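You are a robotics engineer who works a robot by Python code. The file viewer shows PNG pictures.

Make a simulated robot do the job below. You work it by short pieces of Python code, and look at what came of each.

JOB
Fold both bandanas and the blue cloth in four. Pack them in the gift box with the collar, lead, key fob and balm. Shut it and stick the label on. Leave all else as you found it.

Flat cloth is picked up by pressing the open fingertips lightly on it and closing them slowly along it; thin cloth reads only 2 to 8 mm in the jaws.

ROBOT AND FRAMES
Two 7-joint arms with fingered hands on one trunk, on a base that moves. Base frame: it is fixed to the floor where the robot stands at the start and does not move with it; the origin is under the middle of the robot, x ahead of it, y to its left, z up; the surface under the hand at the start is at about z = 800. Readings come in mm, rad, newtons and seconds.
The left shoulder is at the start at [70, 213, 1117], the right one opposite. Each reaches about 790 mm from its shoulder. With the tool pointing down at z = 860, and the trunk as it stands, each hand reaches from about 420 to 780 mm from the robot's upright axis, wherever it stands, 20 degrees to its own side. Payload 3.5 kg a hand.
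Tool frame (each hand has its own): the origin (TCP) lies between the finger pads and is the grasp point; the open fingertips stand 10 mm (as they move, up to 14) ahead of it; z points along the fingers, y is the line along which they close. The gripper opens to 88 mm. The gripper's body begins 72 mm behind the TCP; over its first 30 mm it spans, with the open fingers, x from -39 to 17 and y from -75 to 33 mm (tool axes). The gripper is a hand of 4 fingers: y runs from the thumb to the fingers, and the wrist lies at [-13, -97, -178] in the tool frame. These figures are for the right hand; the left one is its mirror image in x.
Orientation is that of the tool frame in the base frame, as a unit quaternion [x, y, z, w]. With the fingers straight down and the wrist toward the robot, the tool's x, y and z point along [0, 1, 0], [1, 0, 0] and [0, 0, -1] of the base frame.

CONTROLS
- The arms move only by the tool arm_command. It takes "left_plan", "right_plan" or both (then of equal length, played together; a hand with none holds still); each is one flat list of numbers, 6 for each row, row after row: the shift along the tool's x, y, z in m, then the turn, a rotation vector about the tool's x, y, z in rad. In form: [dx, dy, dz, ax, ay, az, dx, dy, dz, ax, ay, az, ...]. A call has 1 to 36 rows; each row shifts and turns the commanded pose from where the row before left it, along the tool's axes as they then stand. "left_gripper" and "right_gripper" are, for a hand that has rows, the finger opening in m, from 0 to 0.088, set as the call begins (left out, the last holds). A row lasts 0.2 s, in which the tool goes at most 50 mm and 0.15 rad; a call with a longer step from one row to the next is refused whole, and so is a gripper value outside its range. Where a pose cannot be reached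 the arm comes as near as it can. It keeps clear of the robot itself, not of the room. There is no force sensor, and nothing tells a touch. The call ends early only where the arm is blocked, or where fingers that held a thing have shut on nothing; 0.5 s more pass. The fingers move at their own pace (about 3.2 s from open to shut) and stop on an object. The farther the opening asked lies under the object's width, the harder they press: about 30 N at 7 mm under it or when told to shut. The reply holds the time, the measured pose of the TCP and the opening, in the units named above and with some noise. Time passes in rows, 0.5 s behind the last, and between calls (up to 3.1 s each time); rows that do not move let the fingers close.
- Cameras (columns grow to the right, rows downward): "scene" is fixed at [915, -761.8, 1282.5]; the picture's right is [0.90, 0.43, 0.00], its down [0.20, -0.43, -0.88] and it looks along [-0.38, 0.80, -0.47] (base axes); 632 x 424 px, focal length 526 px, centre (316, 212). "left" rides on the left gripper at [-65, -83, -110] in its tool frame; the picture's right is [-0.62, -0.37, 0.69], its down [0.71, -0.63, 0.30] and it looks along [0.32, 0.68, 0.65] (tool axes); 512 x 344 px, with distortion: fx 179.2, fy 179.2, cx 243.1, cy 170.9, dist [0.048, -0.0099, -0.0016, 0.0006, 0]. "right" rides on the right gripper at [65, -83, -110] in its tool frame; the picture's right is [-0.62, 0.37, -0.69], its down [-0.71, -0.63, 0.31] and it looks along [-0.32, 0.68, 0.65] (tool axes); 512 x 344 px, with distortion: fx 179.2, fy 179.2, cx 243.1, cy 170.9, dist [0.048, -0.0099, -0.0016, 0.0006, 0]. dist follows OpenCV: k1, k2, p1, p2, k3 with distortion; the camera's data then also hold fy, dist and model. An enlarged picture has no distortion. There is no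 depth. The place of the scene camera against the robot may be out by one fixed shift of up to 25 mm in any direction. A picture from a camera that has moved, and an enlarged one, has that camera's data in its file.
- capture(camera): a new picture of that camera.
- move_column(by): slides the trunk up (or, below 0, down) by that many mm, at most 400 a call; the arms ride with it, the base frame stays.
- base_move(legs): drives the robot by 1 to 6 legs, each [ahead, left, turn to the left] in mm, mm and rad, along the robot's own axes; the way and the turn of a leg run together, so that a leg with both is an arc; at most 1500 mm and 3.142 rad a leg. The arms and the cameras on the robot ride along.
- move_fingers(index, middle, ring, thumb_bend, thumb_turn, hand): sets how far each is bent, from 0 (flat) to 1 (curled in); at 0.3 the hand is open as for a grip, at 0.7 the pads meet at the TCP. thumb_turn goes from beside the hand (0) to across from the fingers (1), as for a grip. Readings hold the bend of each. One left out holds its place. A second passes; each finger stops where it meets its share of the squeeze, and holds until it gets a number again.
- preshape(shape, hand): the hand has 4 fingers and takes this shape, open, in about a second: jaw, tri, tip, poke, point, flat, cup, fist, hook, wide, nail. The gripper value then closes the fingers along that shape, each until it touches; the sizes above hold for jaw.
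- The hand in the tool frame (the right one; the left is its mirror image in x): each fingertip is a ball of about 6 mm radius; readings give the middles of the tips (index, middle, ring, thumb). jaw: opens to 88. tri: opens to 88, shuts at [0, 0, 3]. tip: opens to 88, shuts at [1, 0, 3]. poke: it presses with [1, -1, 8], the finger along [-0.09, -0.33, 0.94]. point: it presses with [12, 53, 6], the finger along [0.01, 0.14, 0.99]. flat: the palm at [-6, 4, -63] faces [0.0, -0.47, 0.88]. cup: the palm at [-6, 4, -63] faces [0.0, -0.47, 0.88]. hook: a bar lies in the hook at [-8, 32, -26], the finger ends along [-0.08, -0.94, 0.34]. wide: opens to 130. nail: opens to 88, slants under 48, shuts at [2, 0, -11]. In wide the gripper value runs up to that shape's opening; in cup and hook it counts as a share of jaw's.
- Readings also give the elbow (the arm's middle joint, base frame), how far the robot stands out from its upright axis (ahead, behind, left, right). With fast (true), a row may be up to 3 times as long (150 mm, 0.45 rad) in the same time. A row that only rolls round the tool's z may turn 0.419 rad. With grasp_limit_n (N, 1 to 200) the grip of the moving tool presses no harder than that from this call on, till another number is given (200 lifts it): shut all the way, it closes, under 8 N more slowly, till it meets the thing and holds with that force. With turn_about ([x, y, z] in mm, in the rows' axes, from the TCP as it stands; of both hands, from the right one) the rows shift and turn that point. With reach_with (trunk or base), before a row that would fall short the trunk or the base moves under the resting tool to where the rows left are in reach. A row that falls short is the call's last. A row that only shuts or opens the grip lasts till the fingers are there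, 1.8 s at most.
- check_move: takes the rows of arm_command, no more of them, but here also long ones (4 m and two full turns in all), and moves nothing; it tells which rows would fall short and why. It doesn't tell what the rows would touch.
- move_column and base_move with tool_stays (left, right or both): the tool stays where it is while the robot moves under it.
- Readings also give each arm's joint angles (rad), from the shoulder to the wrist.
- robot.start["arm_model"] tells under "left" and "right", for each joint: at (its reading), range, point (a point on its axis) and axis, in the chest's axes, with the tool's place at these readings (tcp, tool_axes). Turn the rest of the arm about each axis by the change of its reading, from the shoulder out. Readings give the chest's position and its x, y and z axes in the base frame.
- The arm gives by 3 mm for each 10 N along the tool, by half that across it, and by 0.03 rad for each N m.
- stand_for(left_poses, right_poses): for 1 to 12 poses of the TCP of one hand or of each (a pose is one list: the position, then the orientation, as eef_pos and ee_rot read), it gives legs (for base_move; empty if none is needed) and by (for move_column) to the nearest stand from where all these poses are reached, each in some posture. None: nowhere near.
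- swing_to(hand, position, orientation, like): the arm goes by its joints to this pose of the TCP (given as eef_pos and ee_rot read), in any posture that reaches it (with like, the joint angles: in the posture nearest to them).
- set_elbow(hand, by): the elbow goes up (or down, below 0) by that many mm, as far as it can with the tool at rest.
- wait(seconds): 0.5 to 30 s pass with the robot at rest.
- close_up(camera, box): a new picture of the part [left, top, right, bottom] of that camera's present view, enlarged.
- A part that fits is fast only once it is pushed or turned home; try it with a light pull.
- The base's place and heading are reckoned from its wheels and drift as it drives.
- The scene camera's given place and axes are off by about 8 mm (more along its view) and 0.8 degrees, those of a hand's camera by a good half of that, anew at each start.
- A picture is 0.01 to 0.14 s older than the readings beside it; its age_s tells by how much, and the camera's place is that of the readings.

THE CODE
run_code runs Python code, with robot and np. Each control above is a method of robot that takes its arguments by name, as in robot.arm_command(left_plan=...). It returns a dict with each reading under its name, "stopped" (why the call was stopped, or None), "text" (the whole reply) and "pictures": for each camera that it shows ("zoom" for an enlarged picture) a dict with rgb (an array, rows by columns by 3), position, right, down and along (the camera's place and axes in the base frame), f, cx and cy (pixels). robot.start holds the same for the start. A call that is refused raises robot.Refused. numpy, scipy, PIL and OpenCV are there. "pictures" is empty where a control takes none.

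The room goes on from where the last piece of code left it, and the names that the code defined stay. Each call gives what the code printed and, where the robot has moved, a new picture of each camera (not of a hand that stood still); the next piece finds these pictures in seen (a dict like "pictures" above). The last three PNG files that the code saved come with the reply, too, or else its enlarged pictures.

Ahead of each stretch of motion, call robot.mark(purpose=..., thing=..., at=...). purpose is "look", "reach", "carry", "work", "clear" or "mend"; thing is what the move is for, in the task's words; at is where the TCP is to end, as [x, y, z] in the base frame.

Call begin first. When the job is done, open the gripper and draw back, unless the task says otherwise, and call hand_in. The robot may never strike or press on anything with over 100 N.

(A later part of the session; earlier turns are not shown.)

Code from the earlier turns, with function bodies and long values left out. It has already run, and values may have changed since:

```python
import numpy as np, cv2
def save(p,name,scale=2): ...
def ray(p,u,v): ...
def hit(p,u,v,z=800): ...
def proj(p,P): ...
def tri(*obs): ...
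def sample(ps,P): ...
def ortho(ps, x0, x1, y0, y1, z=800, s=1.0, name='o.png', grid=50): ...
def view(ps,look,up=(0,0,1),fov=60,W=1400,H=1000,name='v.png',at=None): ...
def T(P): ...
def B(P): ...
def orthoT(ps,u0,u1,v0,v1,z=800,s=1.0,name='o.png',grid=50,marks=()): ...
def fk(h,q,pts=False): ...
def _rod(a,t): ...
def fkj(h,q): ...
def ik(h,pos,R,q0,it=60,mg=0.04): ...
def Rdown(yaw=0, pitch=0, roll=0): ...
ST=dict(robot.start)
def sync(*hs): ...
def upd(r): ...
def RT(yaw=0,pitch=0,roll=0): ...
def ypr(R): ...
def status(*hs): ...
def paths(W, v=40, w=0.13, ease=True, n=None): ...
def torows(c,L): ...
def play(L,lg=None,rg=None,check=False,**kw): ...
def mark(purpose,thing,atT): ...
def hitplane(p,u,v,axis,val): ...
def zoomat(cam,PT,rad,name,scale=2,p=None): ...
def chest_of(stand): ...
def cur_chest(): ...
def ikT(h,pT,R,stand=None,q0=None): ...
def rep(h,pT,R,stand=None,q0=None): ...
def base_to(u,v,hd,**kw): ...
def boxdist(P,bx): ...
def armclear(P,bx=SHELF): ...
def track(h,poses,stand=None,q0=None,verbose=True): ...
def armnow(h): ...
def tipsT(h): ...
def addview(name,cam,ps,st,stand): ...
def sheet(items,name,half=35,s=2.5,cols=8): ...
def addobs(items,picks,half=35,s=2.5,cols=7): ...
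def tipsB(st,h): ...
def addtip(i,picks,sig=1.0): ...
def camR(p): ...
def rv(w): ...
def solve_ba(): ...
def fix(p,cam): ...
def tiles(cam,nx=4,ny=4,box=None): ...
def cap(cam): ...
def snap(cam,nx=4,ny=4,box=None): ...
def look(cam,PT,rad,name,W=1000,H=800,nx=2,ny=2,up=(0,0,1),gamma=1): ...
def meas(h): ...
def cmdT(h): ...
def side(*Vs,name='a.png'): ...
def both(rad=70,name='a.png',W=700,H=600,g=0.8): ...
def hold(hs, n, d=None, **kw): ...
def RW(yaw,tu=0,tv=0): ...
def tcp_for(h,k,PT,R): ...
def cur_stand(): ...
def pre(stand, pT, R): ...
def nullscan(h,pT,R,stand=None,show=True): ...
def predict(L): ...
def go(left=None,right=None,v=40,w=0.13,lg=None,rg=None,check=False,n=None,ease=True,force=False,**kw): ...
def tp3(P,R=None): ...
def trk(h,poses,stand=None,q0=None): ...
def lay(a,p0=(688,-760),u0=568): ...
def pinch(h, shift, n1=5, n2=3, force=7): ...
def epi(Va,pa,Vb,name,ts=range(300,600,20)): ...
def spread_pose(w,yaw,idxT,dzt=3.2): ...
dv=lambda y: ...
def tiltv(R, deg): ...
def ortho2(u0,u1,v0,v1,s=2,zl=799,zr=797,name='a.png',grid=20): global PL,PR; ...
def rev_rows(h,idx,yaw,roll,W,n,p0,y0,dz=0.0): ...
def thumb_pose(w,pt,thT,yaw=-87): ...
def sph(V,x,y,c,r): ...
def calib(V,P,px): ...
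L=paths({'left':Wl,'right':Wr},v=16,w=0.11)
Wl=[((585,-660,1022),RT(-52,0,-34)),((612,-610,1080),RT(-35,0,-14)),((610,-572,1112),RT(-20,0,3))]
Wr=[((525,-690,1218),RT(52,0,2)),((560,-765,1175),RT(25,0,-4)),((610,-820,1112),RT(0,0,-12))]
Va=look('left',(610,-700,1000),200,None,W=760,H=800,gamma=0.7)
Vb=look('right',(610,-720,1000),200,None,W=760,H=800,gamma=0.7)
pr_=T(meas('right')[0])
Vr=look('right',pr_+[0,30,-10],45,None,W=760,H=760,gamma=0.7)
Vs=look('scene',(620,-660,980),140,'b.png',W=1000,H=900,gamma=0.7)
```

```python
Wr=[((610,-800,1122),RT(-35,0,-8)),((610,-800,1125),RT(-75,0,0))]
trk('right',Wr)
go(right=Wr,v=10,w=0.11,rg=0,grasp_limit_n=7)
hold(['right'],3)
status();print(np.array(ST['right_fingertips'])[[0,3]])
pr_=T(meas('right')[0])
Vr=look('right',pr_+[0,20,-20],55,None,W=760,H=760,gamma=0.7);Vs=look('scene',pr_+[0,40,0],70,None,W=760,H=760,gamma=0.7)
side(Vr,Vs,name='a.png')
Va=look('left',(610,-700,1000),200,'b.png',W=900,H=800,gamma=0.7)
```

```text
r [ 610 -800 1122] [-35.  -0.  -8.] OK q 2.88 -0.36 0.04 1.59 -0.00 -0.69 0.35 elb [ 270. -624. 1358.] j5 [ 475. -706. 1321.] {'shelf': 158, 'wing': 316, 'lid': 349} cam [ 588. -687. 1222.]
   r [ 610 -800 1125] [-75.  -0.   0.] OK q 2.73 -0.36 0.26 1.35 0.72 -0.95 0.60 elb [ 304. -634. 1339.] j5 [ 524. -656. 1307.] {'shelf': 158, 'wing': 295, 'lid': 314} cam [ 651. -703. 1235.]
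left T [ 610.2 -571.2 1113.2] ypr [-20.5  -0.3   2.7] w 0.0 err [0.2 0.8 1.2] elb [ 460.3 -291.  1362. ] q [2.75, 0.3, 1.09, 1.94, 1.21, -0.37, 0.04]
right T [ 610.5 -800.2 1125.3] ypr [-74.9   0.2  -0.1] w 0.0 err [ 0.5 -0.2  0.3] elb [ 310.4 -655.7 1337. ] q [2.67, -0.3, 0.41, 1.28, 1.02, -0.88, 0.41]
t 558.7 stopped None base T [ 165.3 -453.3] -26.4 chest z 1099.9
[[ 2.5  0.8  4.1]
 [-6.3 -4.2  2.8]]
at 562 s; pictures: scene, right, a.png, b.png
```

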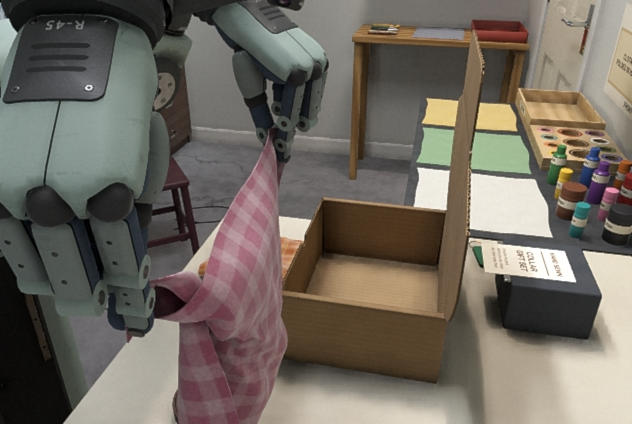

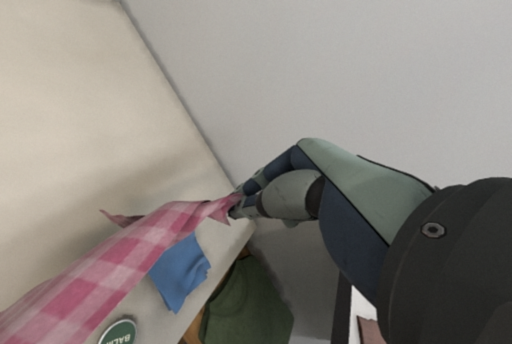

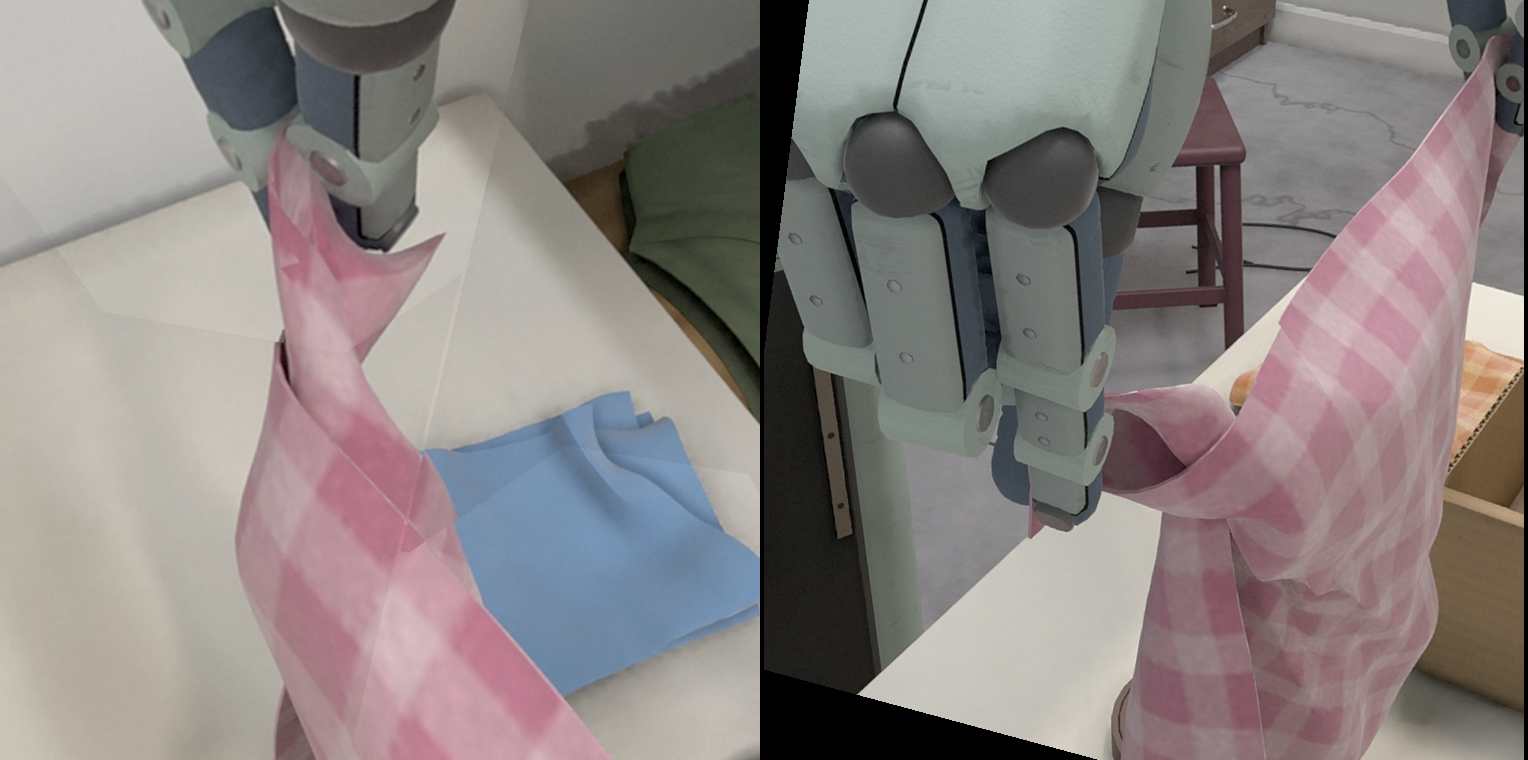

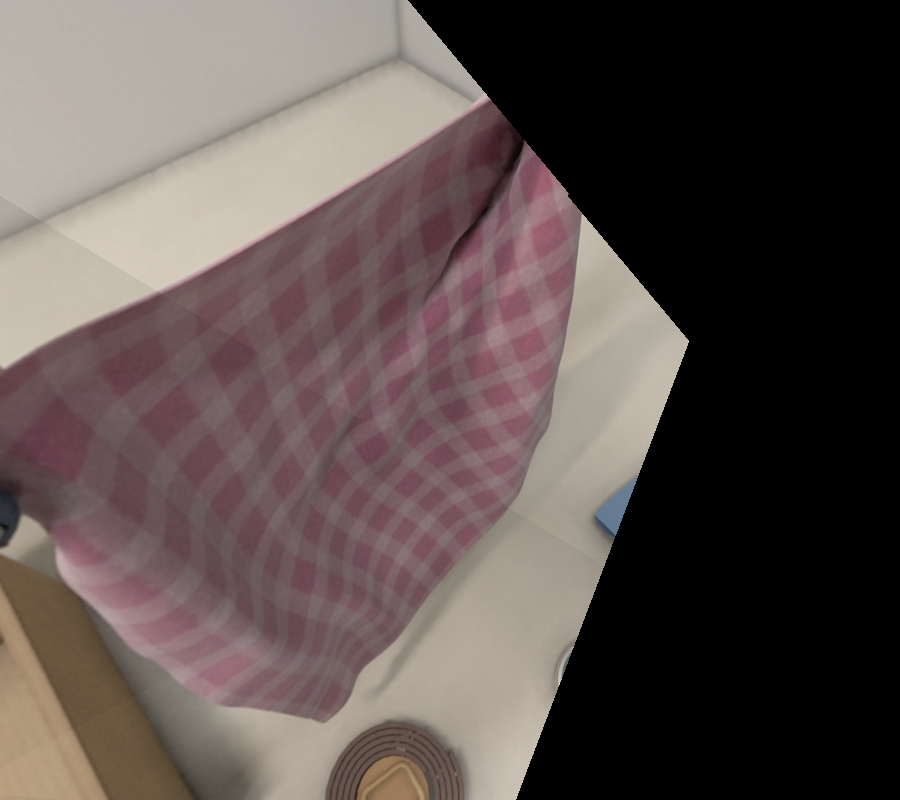

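```python
Wl=[((660,-582,1108),RT(-22,0,3)),((712,-592,1105),RT(-25,0,4))]
Wr=[((660,-815,1115),RT(-60,30,0)),((712,-833,1105),RT(-45,62,0))]
ql=trk('left',Wl);qr=trk('right',Wr)
trk('left',[((700,-592,1060),RT(-25,0,4)),((640,-592,1000),RT(-25,0,4)),((565,-592,935),RT(-25,0,4)),((640,-592,905),RT(-25,0,4)),((700,-592,815),RT(-25,10,4))],q0=ql)
trk('right',[((700,-835,1060),RT(-45,62,0)),((640,-835,1000),RT(-45,55,0)),((565,-835,935),RT(-45,35,0)),((640,-835,905),RT(-40,30,0)),((700,-835,815),RT(-30,20,-5))],q0=qr)
L=paths({'left':Wl,'right':Wr},v=14,w=0.11)
print([round(np.linalg.norm((a[0]+a[1]@np.array([-65,-83,-110.]))-(b[0]+b[1]@np.array([65,-83,-110.])))) for a,b in zip(L['left'],L['right'])])
go(left=Wl,right=Wr,v=14,w=0.11,check=True)
```

```text
l [ 660 -582 1108] [-22.  -0.   3.] OK q 2.66 0.28 1.00 1.76 1.15 -0.32 -0.13 elb [ 483. -305. 1349.] j5 [ 514. -525. 1327.] {'shelf': 359, 'wing': 217, 'lid': 181} cam [ 557. -616. 1214.]
   l [ 712 -592 1105] [-25.  -0.   4.] OK q 2.57 0.25 0.91 1.56 1.08 -0.33 -0.33 elb [ 500. -322. 1335.] j5 [ 567. -535. 1324.] {'shelf': 376, 'wing': 179, 'lid': 141} cam [ 606. -623. 1210.]
   r [ 660 -815 1115] [-60.  30.   0.] OK q 2.66 -0.36 0.48 1.54 0.99 -0.20 0.55 elb [ 319. -635. 1329.] j5 [ 521. -615. 1237.] {'shelf': 158, 'wing': 247, 'lid': 277} cam [ 653. -673. 1169.]
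   r [ 712 -833 1105] [-45.  62.   0.] OK q 2.36 -0.36 0.45 1.59 1.27 0.66 0.78 elb [ 375. -663. 1274.] j5 [ 539. -633. 1125.] {'shelf': 158, 'wing': 231, 'lid': 272} cam [ 662. -691. 1083.]
   l [ 700 -592 1060] [-25.  -0.   4.] OK q 2.52 0.28 0.92 1.71 1.05 -0.20 -0.22 elb [ 513. -319. 1325.] j5 [ 560. -534. 1286.] {'shelf': 378, 'wing': 155, 'lid': 141} cam [ 594. -623. 1165.]
   l [ 640 -592 1000] [-25.  -0.   4.] OK q 2.49 0.26 0.98 2.00 1.06 -0.04 0.07 elb [ 517. -329. 1321.] j5 [ 509. -535. 1234.] {'shelf': 331, 'wing': 156, 'lid': 151} cam [ 534. -623. 1105.]
   l [ 565 -592  935] [-25.  -0.   4.] OK q 2.42 0.10 1.04 2.24 1.10 0.11 0.46 elb [ 510. -380. 1312.] j5 [ 440. -542. 1175.] {'shelf': 296, 'wing': 190, 'lid': 206} cam [ 459. -623. 1040.]
   l [ 640 -592  905] [-25.  -0.   4.] OK q 2.28 0.19 0.88 2.04 0.99 0.22 0.17 elb [ 548. -364. 1278.] j5 [ 522. -545. 1148.] {'shelf': 298, 'wing': 178, 'lid': 197} cam [ 534. -623. 1010.]
   l [ 700 -592  815] [-25.  10.   4.] OK q 2.01 0.17 0.69 1.89 0.82 0.62 0.07 elb [ 583. -386. 1205.] j5 [ 569. -540. 1044.] {'shelf': 321, 'wing': 139, 'lid': 158} cam [ 579. -615.  904.]
   r [ 700 -835 1060] [-45.  62.   0.] OK q 2.23 -0.36 0.45 1.61 1.41 0.74 0.93 elb [ 393. -672. 1246.] j5 [ 535. -632. 1078.] {'shelf': 158, 'wing': 232, 'lid': 272} cam [ 650. -693. 1038.]
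   r [ 640 -835 1000] [-45.  55.  -0.] NO 12/12 q 2.25 -0.36 0.43 1.89 1.43 0.71 1.16 elb [ 390. -671. 1251.] j5 [ 483. -639. 1050.] {'shelf': 158, 'wing': 241, 'lid': 280} cam [ 589. -692.  995.]
   r [ 565 -835  935] [-45.  35.   0.] NO 8/0 q 2.30 -0.23 0.50 2.20 1.30 0.67 1.17 elb [ 375. -703. 1271.] j5 [ 423. -652. 1059.] {'shelf': 126, 'wing': 295, 'lid': 330} cam [ 518. -696.  977.]
   r [ 640 -835  905] [-40.  30.   0.] OK q 2.22 -0.13 0.47 1.89 0.94 0.67 0.64 elb [ 379. -739. 1255.] j5 [ 488. -688. 1066.] {'shelf': 130, 'wing': 294, 'lid': 346} cam [ 585. -704.  959.]
   r [ 700 -835  815] [-30.  20.  -5.] OK q 1.96 -0.15 0.34 1.48 0.56 0.48 0.19 elb [ 408. -749. 1186.] j5 [ 545. -728. 1011.] {'shelf': 104, 'wing': 259, 'lid': 331} cam [ 639. -714.  884.]
[165, 152, 141, 131, 124, 120, 119, 121, 127, 136, 148, 154]
left {'shelf': 354, 'wing': 180, 'lid': 143} ik miss 0
right {'shelf': 158, 'wing': 228, 'lid': 271} ik miss 0
12 rows: left hand would fall short: row 4 (row 4: the arm would meet the other arm; short by 9.0 mm and 0.0 rad; another posture of the arm reaches the last pose; with reach_with the robot looks for a place from which the rows are in reach)
right hand would fall short: row 4 (row 4: the arm would meet the other arm; short by 10.0 mm and 0.105 rad; another posture of the arm reaches the last pose; with reach_with the robot looks for a place from which the rows are in reach)
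at 564 s; pictures: scene
```

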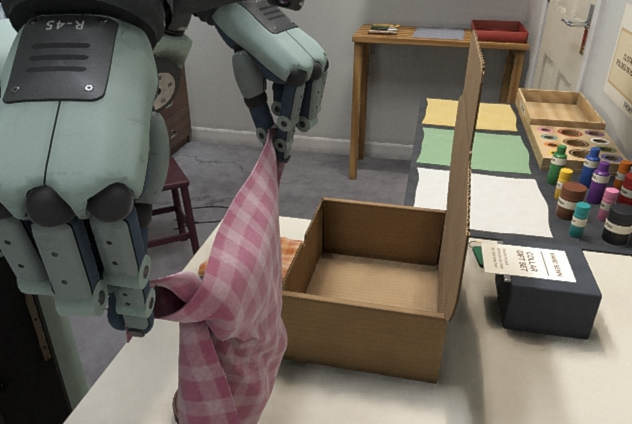

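```python
Wl=[((660,-582,1108),RT(-32,0,3)),((712,-592,1105),RT(-35,0,5))]
Wr=[((660,-815,1115),RT(-40,15,0)),((712,-833,1105),RT(-24,62,0))]
ql=trk('left',Wl);qr=trk('right',Wr)
trk('right',[((700,-835,1060),RT(-24,62,0)),((640,-835,1000),RT(-30,50,0)),((565,-835,935),RT(-35,30,0)),((640,-835,905),RT(-30,25,-3)),((700,-835,815),RT(-25,20,-5))],q0=qr)
go(left=Wl,right=Wr,v=14,w=0.11,check=True)
```

```text
l [ 660 -582 1108] [-32.  -0.   3.] OK q 2.65 0.36 1.00 1.80 1.07 -0.31 -0.29 elb [ 491. -284. 1343.] j5 [ 526. -504. 1328.] {'shelf': 360, 'wing': 213, 'lid': 172} cam [ 552. -598. 1214.]
   l [ 712 -592 1105] [-35.  -0.   5.] OK q 2.57 0.32 0.92 1.59 1.01 -0.32 -0.49 elb [ 507. -305. 1331.] j5 [ 575. -518. 1325.] {'shelf': 386, 'wing': 177, 'lid': 133} cam [ 601. -605. 1209.]
   r [ 660 -815 1115] [-40.  15.  -0.] OK q 2.72 -0.08 0.47 1.59 0.64 -0.25 0.20 elb [ 279. -705. 1358.] j5 [ 492. -695. 1291.] {'shelf': 155, 'wing': 292, 'lid': 310} cam [ 619. -695. 1200.]
   r [ 712 -833 1105] [-24.  62.   0.] OK q 2.49 -0.15 0.31 1.84 0.59 1.04 0.40 elb [ 335. -715. 1315.] j5 [ 491. -722. 1154.] {'shelf': 148, 'wing': 283, 'lid': 341} cam [ 614. -718. 1083.]
   r [ 700 -835 1060] [-24.  62.   0.] OK q 2.36 -0.09 0.37 1.87 0.73 1.19 0.46 elb [ 353. -739. 1290.] j5 [ 489. -723. 1113.] {'shelf': 129, 'wing': 284, 'lid': 362} cam [ 602. -720. 1038.]
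   r [ 640 -835 1000] [-30.  50.   0.] OK q 2.24 0.09 0.63 2.04 1.24 1.14 0.66 elb [ 351. -791. 1266.] j5 [ 458. -698. 1094.] {'shelf': 107, 'wing': 296, 'lid': 368} cam [ 553. -710. 1007.]
   r [ 565 -835  935] [-35.  30.   0.] OK q 2.27 0.21 0.67 2.25 1.20 0.89 0.62 elb [ 328. -819. 1272.] j5 [ 415. -705. 1100.] {'shelf': 95, 'wing': 327, 'lid': 380} cam [ 498. -709.  989.]
   r [ 640 -835  905] [-30.  25.  -3.] OK q 2.16 0.22 0.67 1.91 0.83 0.75 0.09 elb [ 343. -828. 1245.] j5 [ 480. -737. 1093.] {'shelf': 73, 'wing': 305, 'lid': 378} cam [ 571. -714.  966.]
   r [ 700 -835  815] [-25.  20.  -5.] OK q 1.90 0.09 0.58 1.50 0.54 0.61 -0.19 elb [ 387. -812. 1172.] j5 [ 538. -758. 1016.] {'shelf': 45, 'wing': 268, 'lid': 350} cam [ 629. -720.  884.]
left {'shelf': 355, 'wing': 177, 'lid': 135} ik miss 0
right {'shelf': 149, 'wing': 280, 'lid': 307} ik miss 0
15 rows: every row is in reach
at 564 s; pictures: scene
```

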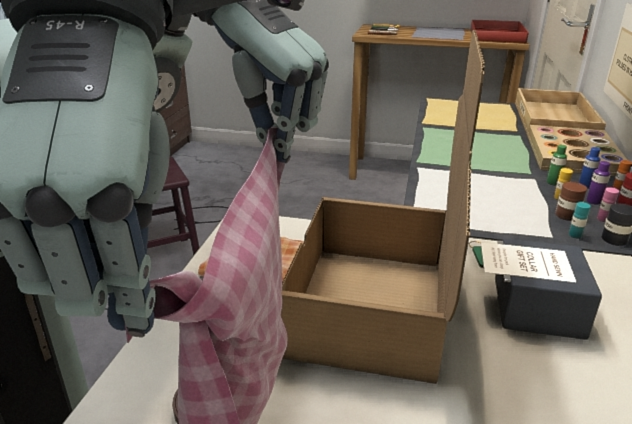

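```python
mark('work','pink bandana, first fold',Wl[-1][0])
go(left=Wl,right=Wr,v=14,w=0.11,lg=0,rg=0,grasp_limit_n=7)
hold(['right'],4)
status();print(np.array(ST['right_fingertips'])[[0,3]])
pr_=T(meas('right')[0])
Vr=look('right',pr_+[0,40,-50],100,None,W=760,H=760,gamma=0.7);Vs=look('scene',pr_+[0,60,0],80,None,W=760,H=760,gamma=0.7)
side(Vr,Vs,name='a.png')
Va=look('left',(712,-710,980),200,'b.png',W=900,H=800,gamma=0.7)
```

```text
left T [ 712.2 -591.7 1106.4] ypr [-35.    0.1   4.6] w 0.0 err [0.2 0.3 1.4] elb [ 504.9 -302.3 1332. ] q [2.58, 0.33, 0.94, 1.61, 1.02, -0.32, -0.48]
right T [ 712.9 -833.6 1105.6] ypr [-23.7  62.1  -0.2] w 0.0 err [ 0.9 -0.6  0.6] elb [ 333.4 -712.3 1315.2] q [2.5, -0.16, 0.31, 1.84, 0.59, 1.04, 0.41]
t 568.6 stopped None base T [ 165.3 -453.3] -26.4 chest z 1098.6
[[ 2.7 -0.7  1.9]
 [-6.3 -4.9  2.8]]
at 569 s; pictures: scene, right, left, a.png, b.png
```

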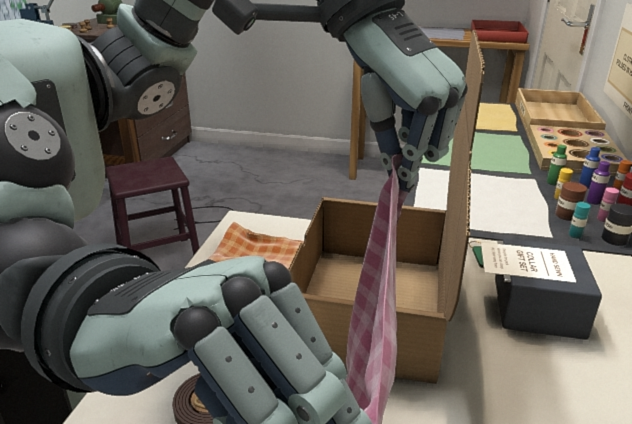

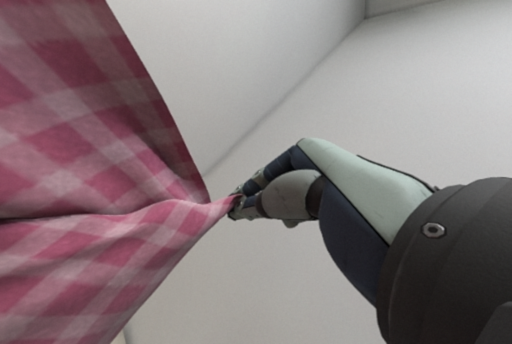

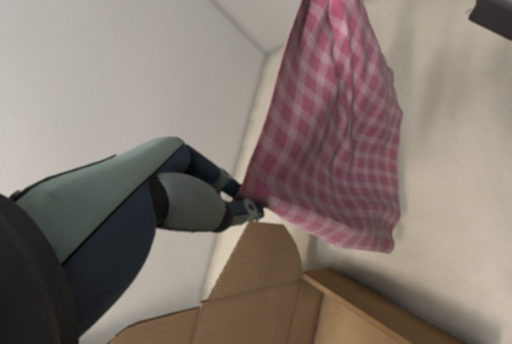

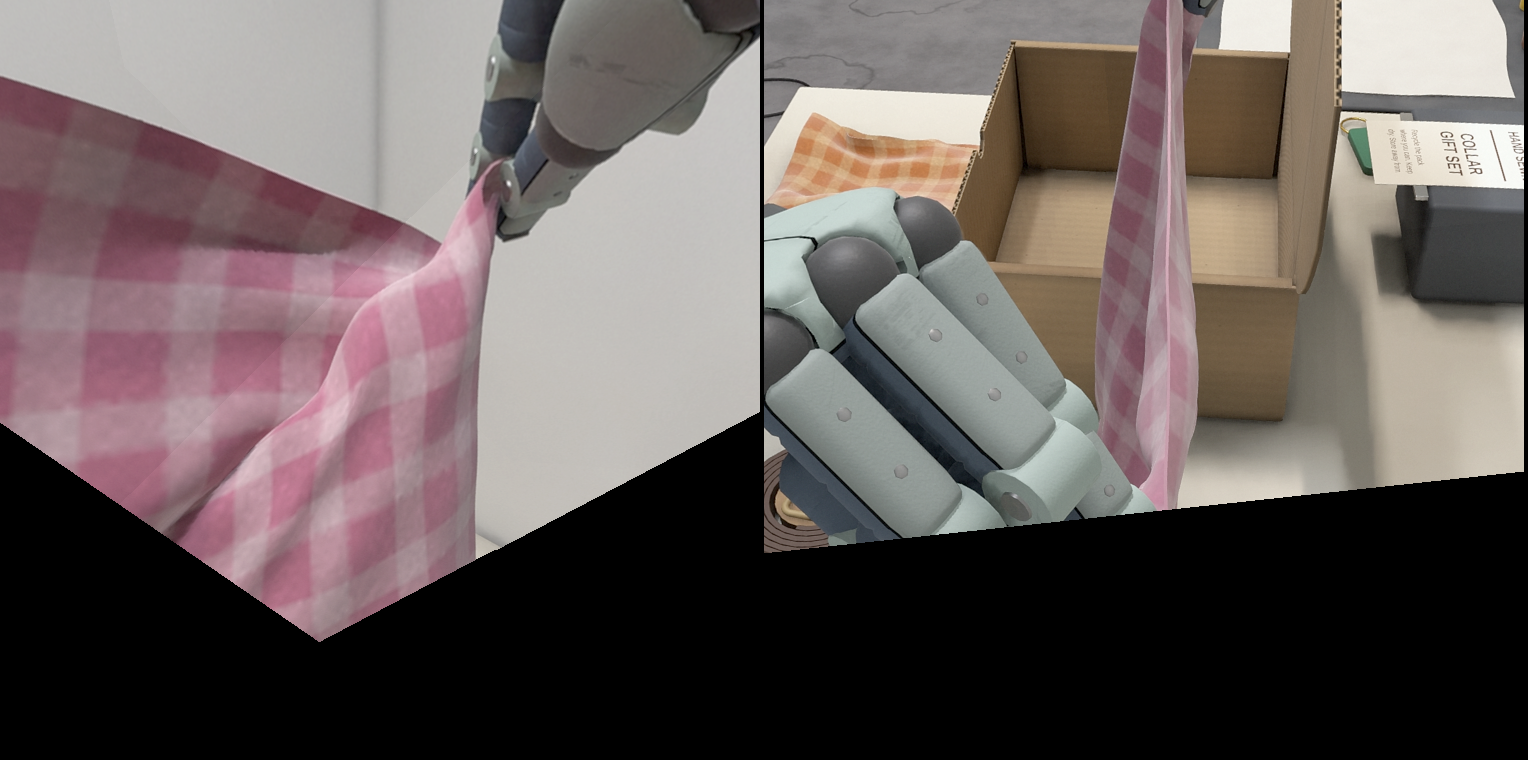

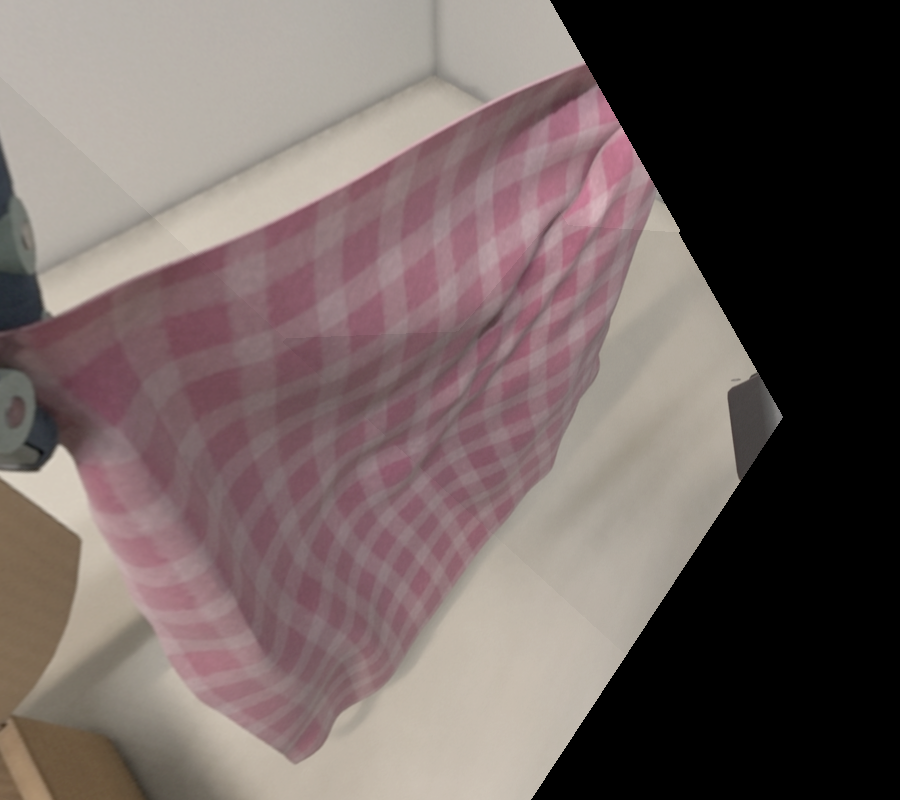

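```python
PL=snap('left',3,3)
orthoT(PL,620,840,-920,-520,z=799,s=3,name='a.png',grid=20)
Va=look('left',(715,-760,850),110,'b.png',W=1000,H=800,gamma=0.6)
print(T(np.array(Va['position'])))
```

```text
[ 605.8 -604.7 1206.6]
at 569 s; pictures: a.png, b.png
```

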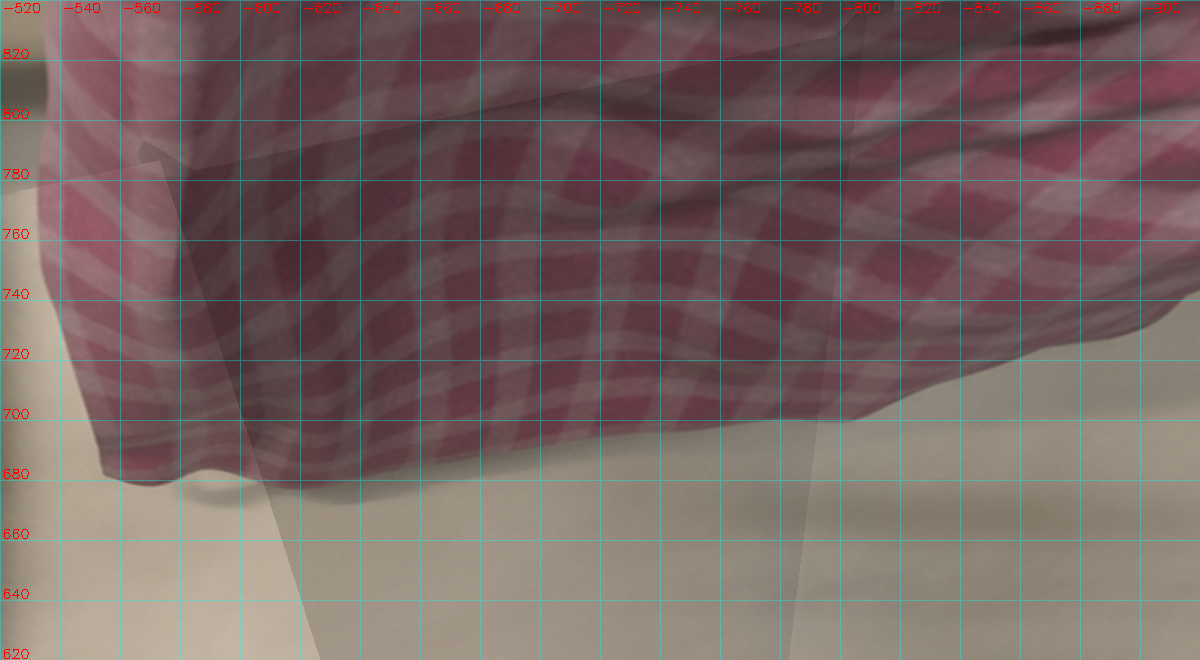

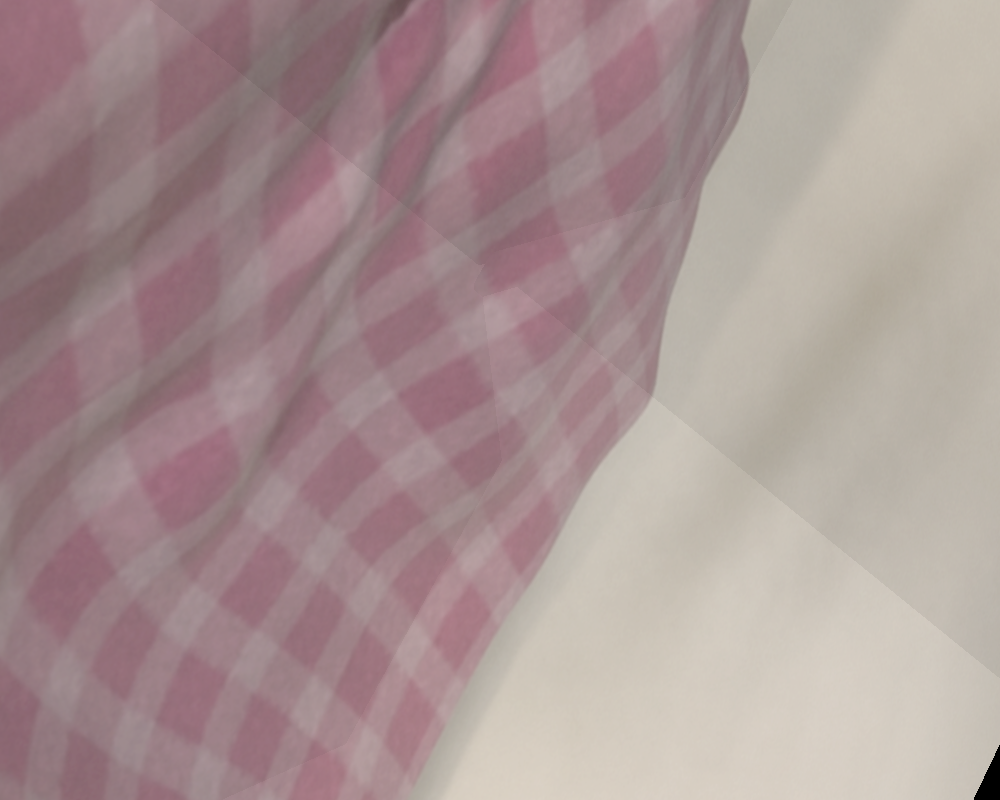

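```python
Va0=look('left',(690,-570,815),50,None,W=700,H=700,gamma=0.6);Vb0=look('left',(700,-790,830),70,None,W=700,H=700,gamma=0.6)
Wl=[((741,-605,1092),RT(-35,0,8))];Wr=[((735,-846,1074),RT(-24,66,0))]
trk('left',Wl);trk('right',Wr)
go(left=Wl,right=Wr,v=7,lg=0,rg=0,grasp_limit_n=6)
hold(['right'],4)
status();print(np.array(ST['right_fingertips'])[[0,3]])
PL=snap('left',3,3)
orthoT(PL,640,860,-920,-520,z=799,s=3,name='a.png',grid=20)
Va=look('left',(740,-720,950),200,'b.png',W=900,H=800,gamma=0.7)
```

```text
l [ 741 -605 1092] [-35.  -0.   8.] OK q 2.50 0.24 0.88 1.45 0.99 -0.32 -0.56 elb [ 515. -334. 1320.] j5 [ 598. -542. 1311.] {'shelf': 405, 'wing': 152, 'lid': 125} cam [ 627. -623. 1192.]
   r [ 735 -846 1074] [-24.  66.   0.] OK q 2.32 -0.16 0.28 1.70 0.62 1.15 0.42 elb [ 367. -728. 1275.] j5 [ 518. -734. 1110.] {'shelf': 135, 'wing': 278, 'lid': 353} cam [ 639. -732. 1043.]
left T [ 741.  -605.1 1093. ] ypr [-35.4   0.1   7.5] w 0.0 err [-0.  -0.1  1. ] elb [ 511.9 -329.6 1322.9] q [2.51, 0.26, 0.88, 1.49, 0.98, -0.31, -0.55]
right T [ 736.1 -846.2 1074.6] ypr [-23.3  65.8  -0.5] w 0.0 err [ 1.1 -0.2  0.6] elb [ 364.9 -726.6 1276.9] q [2.33, -0.17, 0.28, 1.71, 0.62, 1.15, 0.41]
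t 572.3 stopped None base T [ 165.3 -453.3] -26.4 chest z 1098.6
[[ 2.7 -0.7  1.9]
 [-7.  -4.1  2.9]]
at 574 s; pictures: scene, right, left, a.png, b.png
```

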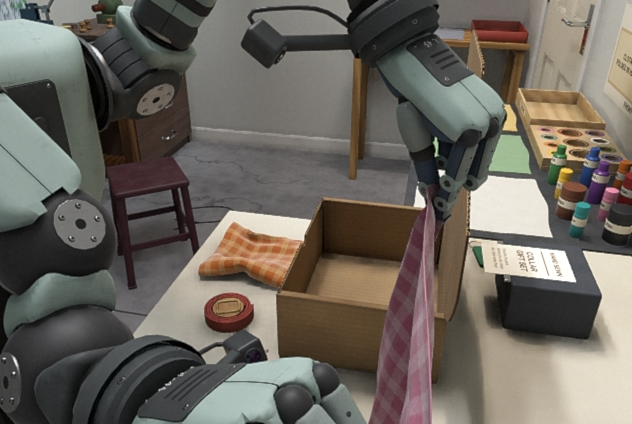

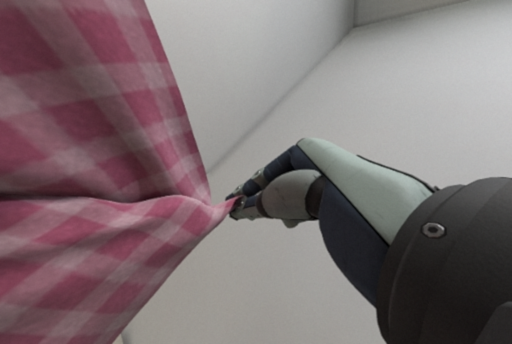

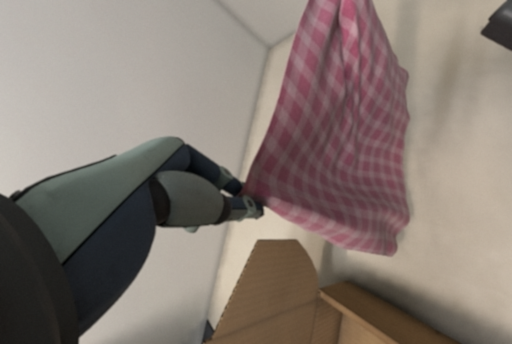

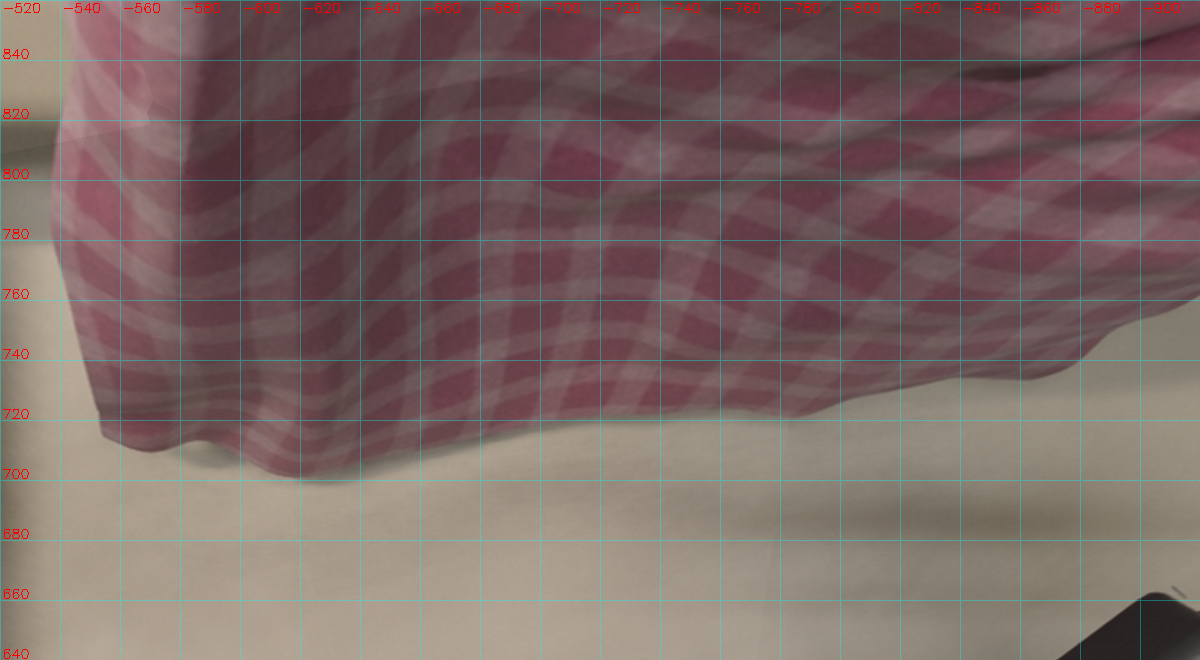

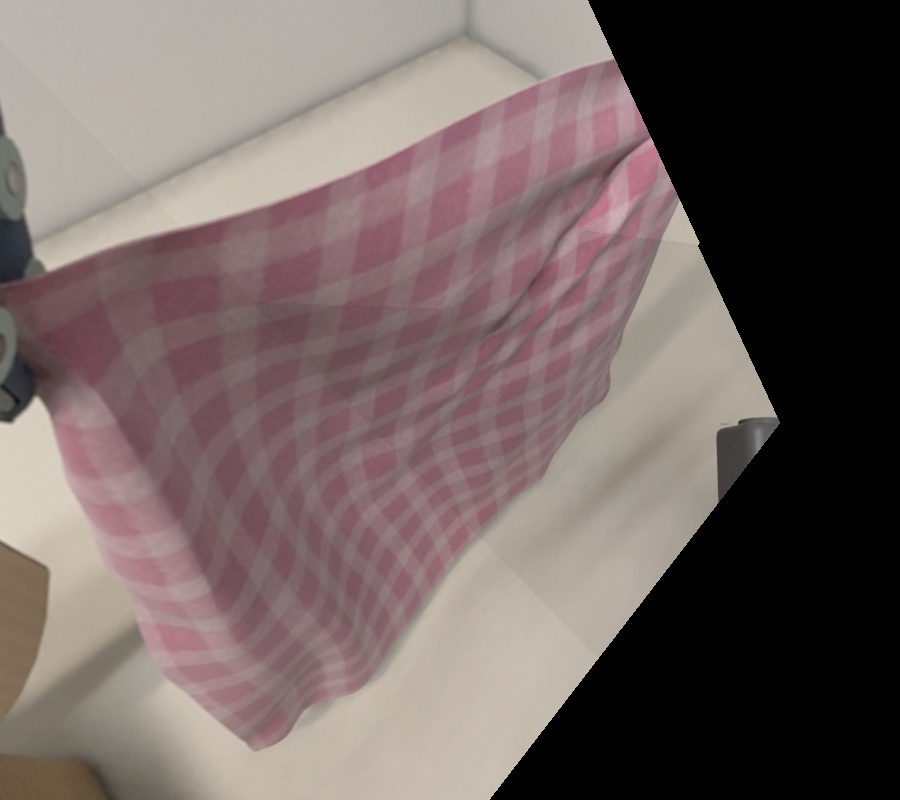

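```python
Wl=[((722,-600,1080),RT(-35,0,8)),((655,-588,1015),RT(-35,0,5))];Wr=[((718,-842,1064),RT(-24,64,0)),((660,-830,1005),RT(-30,52,0))]
trk('right',Wr);go(left=Wl,right=Wr,v=12,check=True)
go(left=Wl,right=Wr,v=12,lg=0,rg=0,grasp_limit_n=6)
status();print(np.array(ST['right_fingertips'])[[0,3]])
Vs=look('scene',(690,-600,850),130,None,W=760,H=700,gamma=0.8);Va=look('left',(690,-700,860),190,None,W=760,H=700,gamma=0.7)
side(Va,Vs,name='b.png')
ortho2(580,820,-900,-520)
```

```text
r [ 718 -842 1064] [-24.  64.   0.] OK q 2.34 -0.13 0.32 1.79 0.67 1.18 0.43 elb [ 361. -735. 1281.] j5 [ 504. -730. 1109.] {'shelf': 130, 'wing': 277, 'lid': 353} cam [ 621. -728. 1038.]
   r [ 660 -830 1005] [-30.  52.  -0.] OK q 2.22 0.06 0.65 1.97 1.22 1.15 0.61 elb [ 358. -786. 1260.] j5 [ 475. -694. 1093.] {'shelf': 110, 'wing': 288, 'lid': 360} cam [ 573. -705. 1007.]
left {'shelf': 354, 'wing': 153, 'lid': 128} ik miss 0
right {'shelf': 114, 'wing': 278, 'lid': 354} ik miss 0
11 rows: every row is in reach
left T [ 654.6 -587.8 1015.8] ypr [-35.4  -0.2   4.6] w 0.0 err [-0.4  0.2  0.8] elb [ 523.7 -297.3 1318.1] q [2.5, 0.38, 0.98, 1.99, 0.99, -0.05, -0.2]
right T [ 661.3 -831.  1005.8] ypr [-29.9  52.1  -0.1] w 0.0 err [ 1.3 -1.   0.8] elb [ 358.9 -783.8 1261.2] q [2.22, 0.05, 0.65, 1.96, 1.24, 1.14, 0.63]
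t 576.5 stopped None base T [ 165.3 -453.3] -26.4 chest z 1100.2
[[ 2.7 -0.7  1.9]
 [-6.7 -2.8  2.7]]
at 580 s; pictures: scene, right, left, b.png, a.png
```

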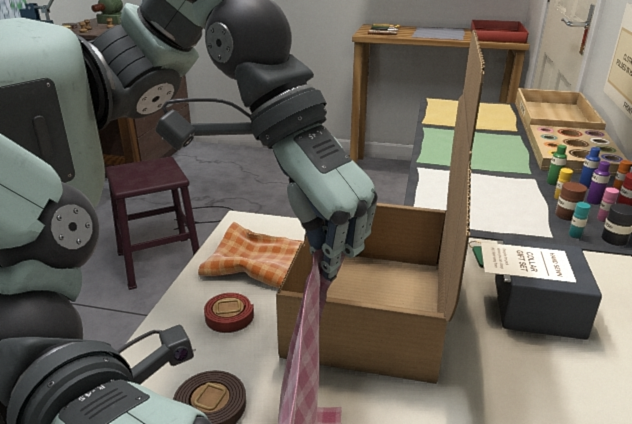

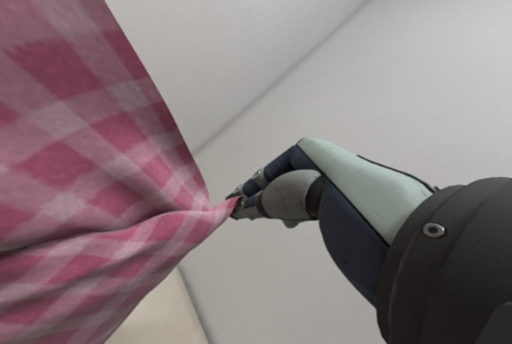

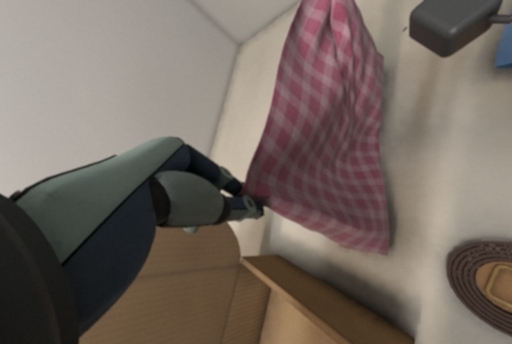

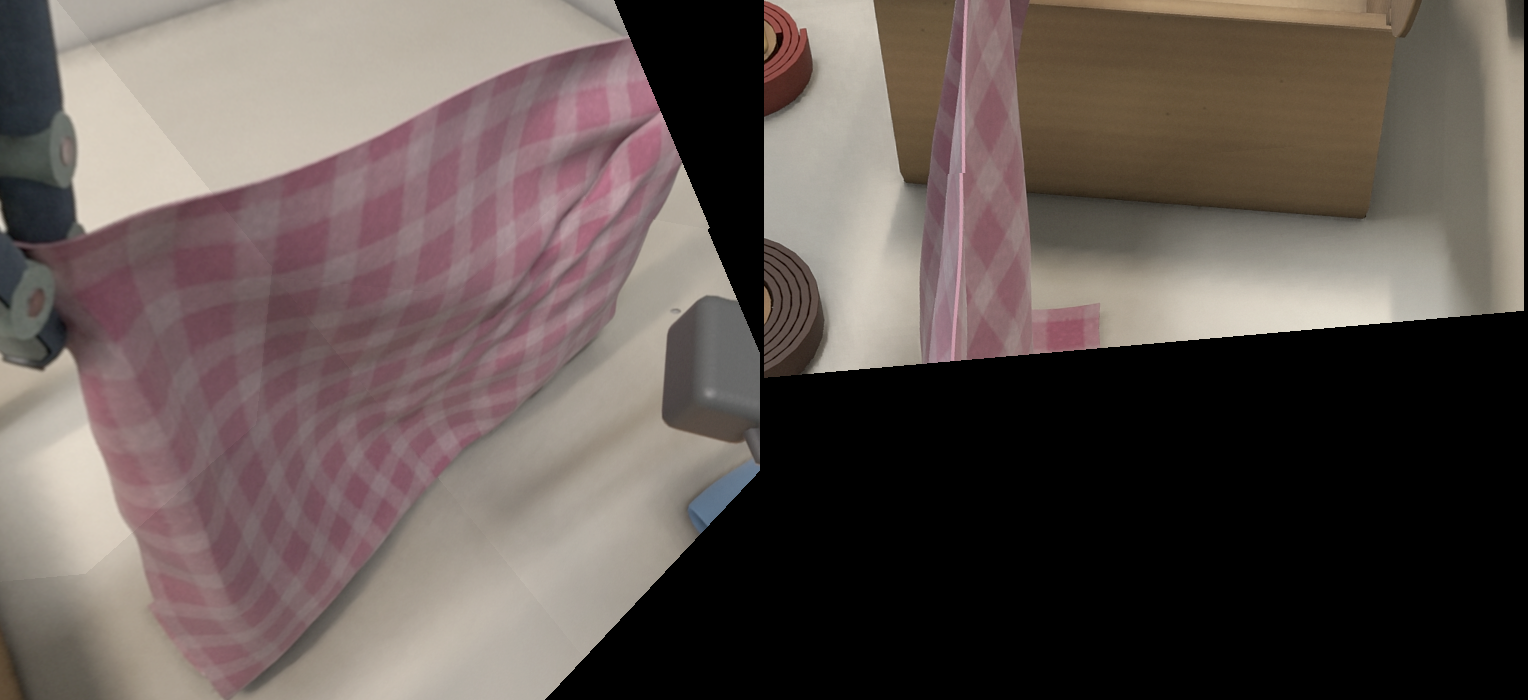

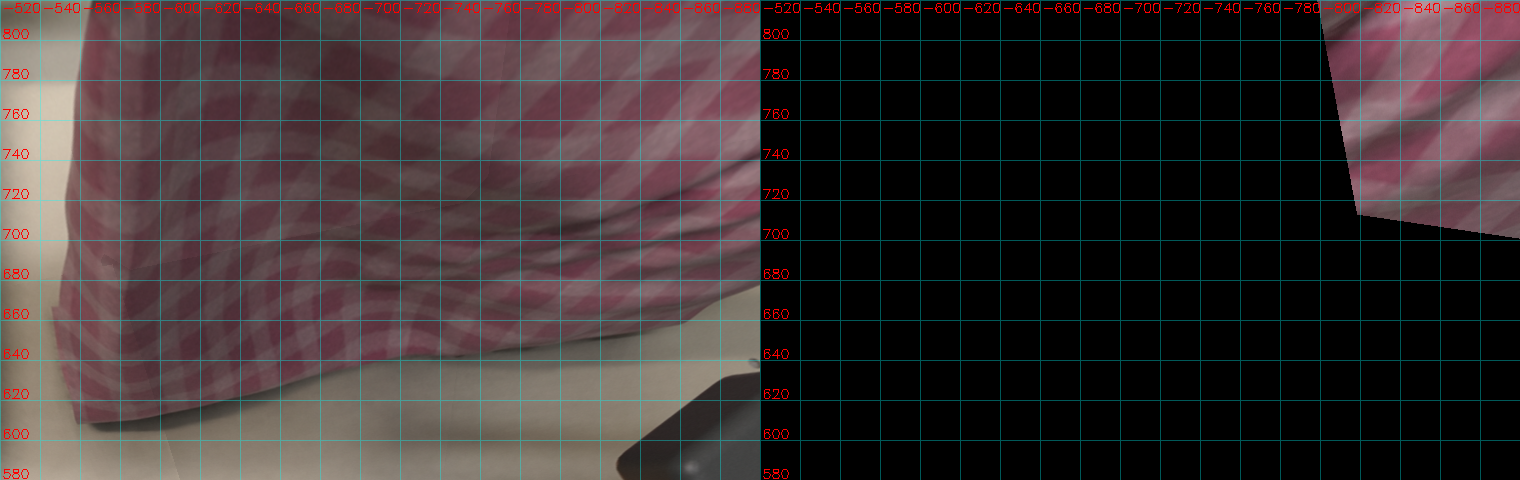

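```python
Wl=[((690,-605,1065),RT(-35,0,8)),((745,-622,1098),RT(-35,0,9)),((780,-630,1092),RT(-35,0,10))]
Wr=[((690,-845,1050),RT(-26,60,0)),((730,-862,1084),RT(-24,66,0)),((752,-869,1080),RT(-24,66,0))]
trk('left',Wl[-1:]);trk('right',Wr);go(left=Wl,right=Wr,v=12,check=True)
mark('mend','pink bandana, first fold',Wl[-1][0])
go(left=Wl,right=Wr,v=12,lg=0,rg=0,grasp_limit_n=6)
hold(['right'],4)
status();print(np.array(ST['right_fingertips'])[[0,3]])
PL=snap('left',3,3)
orthoT(PL,660,880,-940,-540,z=799,s=3,name='a.png',grid=20)
Va=look('left',(765,-745,950),200,'b.png',W=900,H=800,gamma=0.7)
```

```text
l [ 780 -630 1092] [-35.  -0.  10.] OK q 2.39 0.10 0.82 1.16 0.97 -0.40 -0.67 elb [ 521. -381. 1302.] j5 [ 629. -576. 1306.] {'shelf': 361, 'wing': 134, 'lid': 131} cam [ 664. -650. 1189.]
   r [ 690 -845 1050] [-26.  60.   0.] OK q 2.35 -0.04 0.41 1.90 0.79 1.18 0.44 elb [ 350. -756. 1288.] j5 [ 484. -726. 1112.] {'shelf': 115, 'wing': 301, 'lid': 358} cam [ 596. -727. 1033.]
   r [ 730 -862 1084] [-24.  66.   0.] OK q 2.35 -0.16 0.21 1.72 0.52 1.14 0.40 elb [ 362. -727. 1284.] j5 [ 512. -751. 1120.] {'shelf': 121, 'wing': 294, 'lid': 370} cam [ 634. -748. 1053.]
   r [ 752 -869 1080] [-24.  66.   0.] OK q 2.29 -0.19 0.16 1.61 0.46 1.09 0.38 elb [ 373. -724. 1270.] j5 [ 530. -758. 1114.] {'shelf': 128, 'wing': 288, 'lid': 364} cam [ 656. -755. 1049.]
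left {'shelf': 354, 'wing': 140, 'lid': 134} ik miss 0
right {'shelf': 114, 'wing': 286, 'lid': 359} ik miss 0
15 rows: every row is in reach
left T [ 779.3 -630.4 1093. ] ypr [-35.3   0.2   9.5] w 0.0 err [-0.7 -0.4  1. ] elb [ 517.1 -374.9 1308.1] q [2.42, 0.12, 0.81, 1.22, 0.94, -0.39, -0.64]
right T [ 753.4 -869.7 1080.7] ypr [-23.6  65.8  -0.2] w 0.0 err [ 1.4 -0.7  0.7] elb [ 369.8 -727.9 1272.9] q [2.3, -0.18, 0.17, 1.61, 0.44, 1.09, 0.34]
t 587.4 stopped None base T [ 165.3 -453.3] -26.4 chest z 1099.9
[[ 2.7 -0.7  1.9]
 [-6.7 -4.   2.8]]
at 590 s; pictures: scene, right, left, a.png, b.png
```

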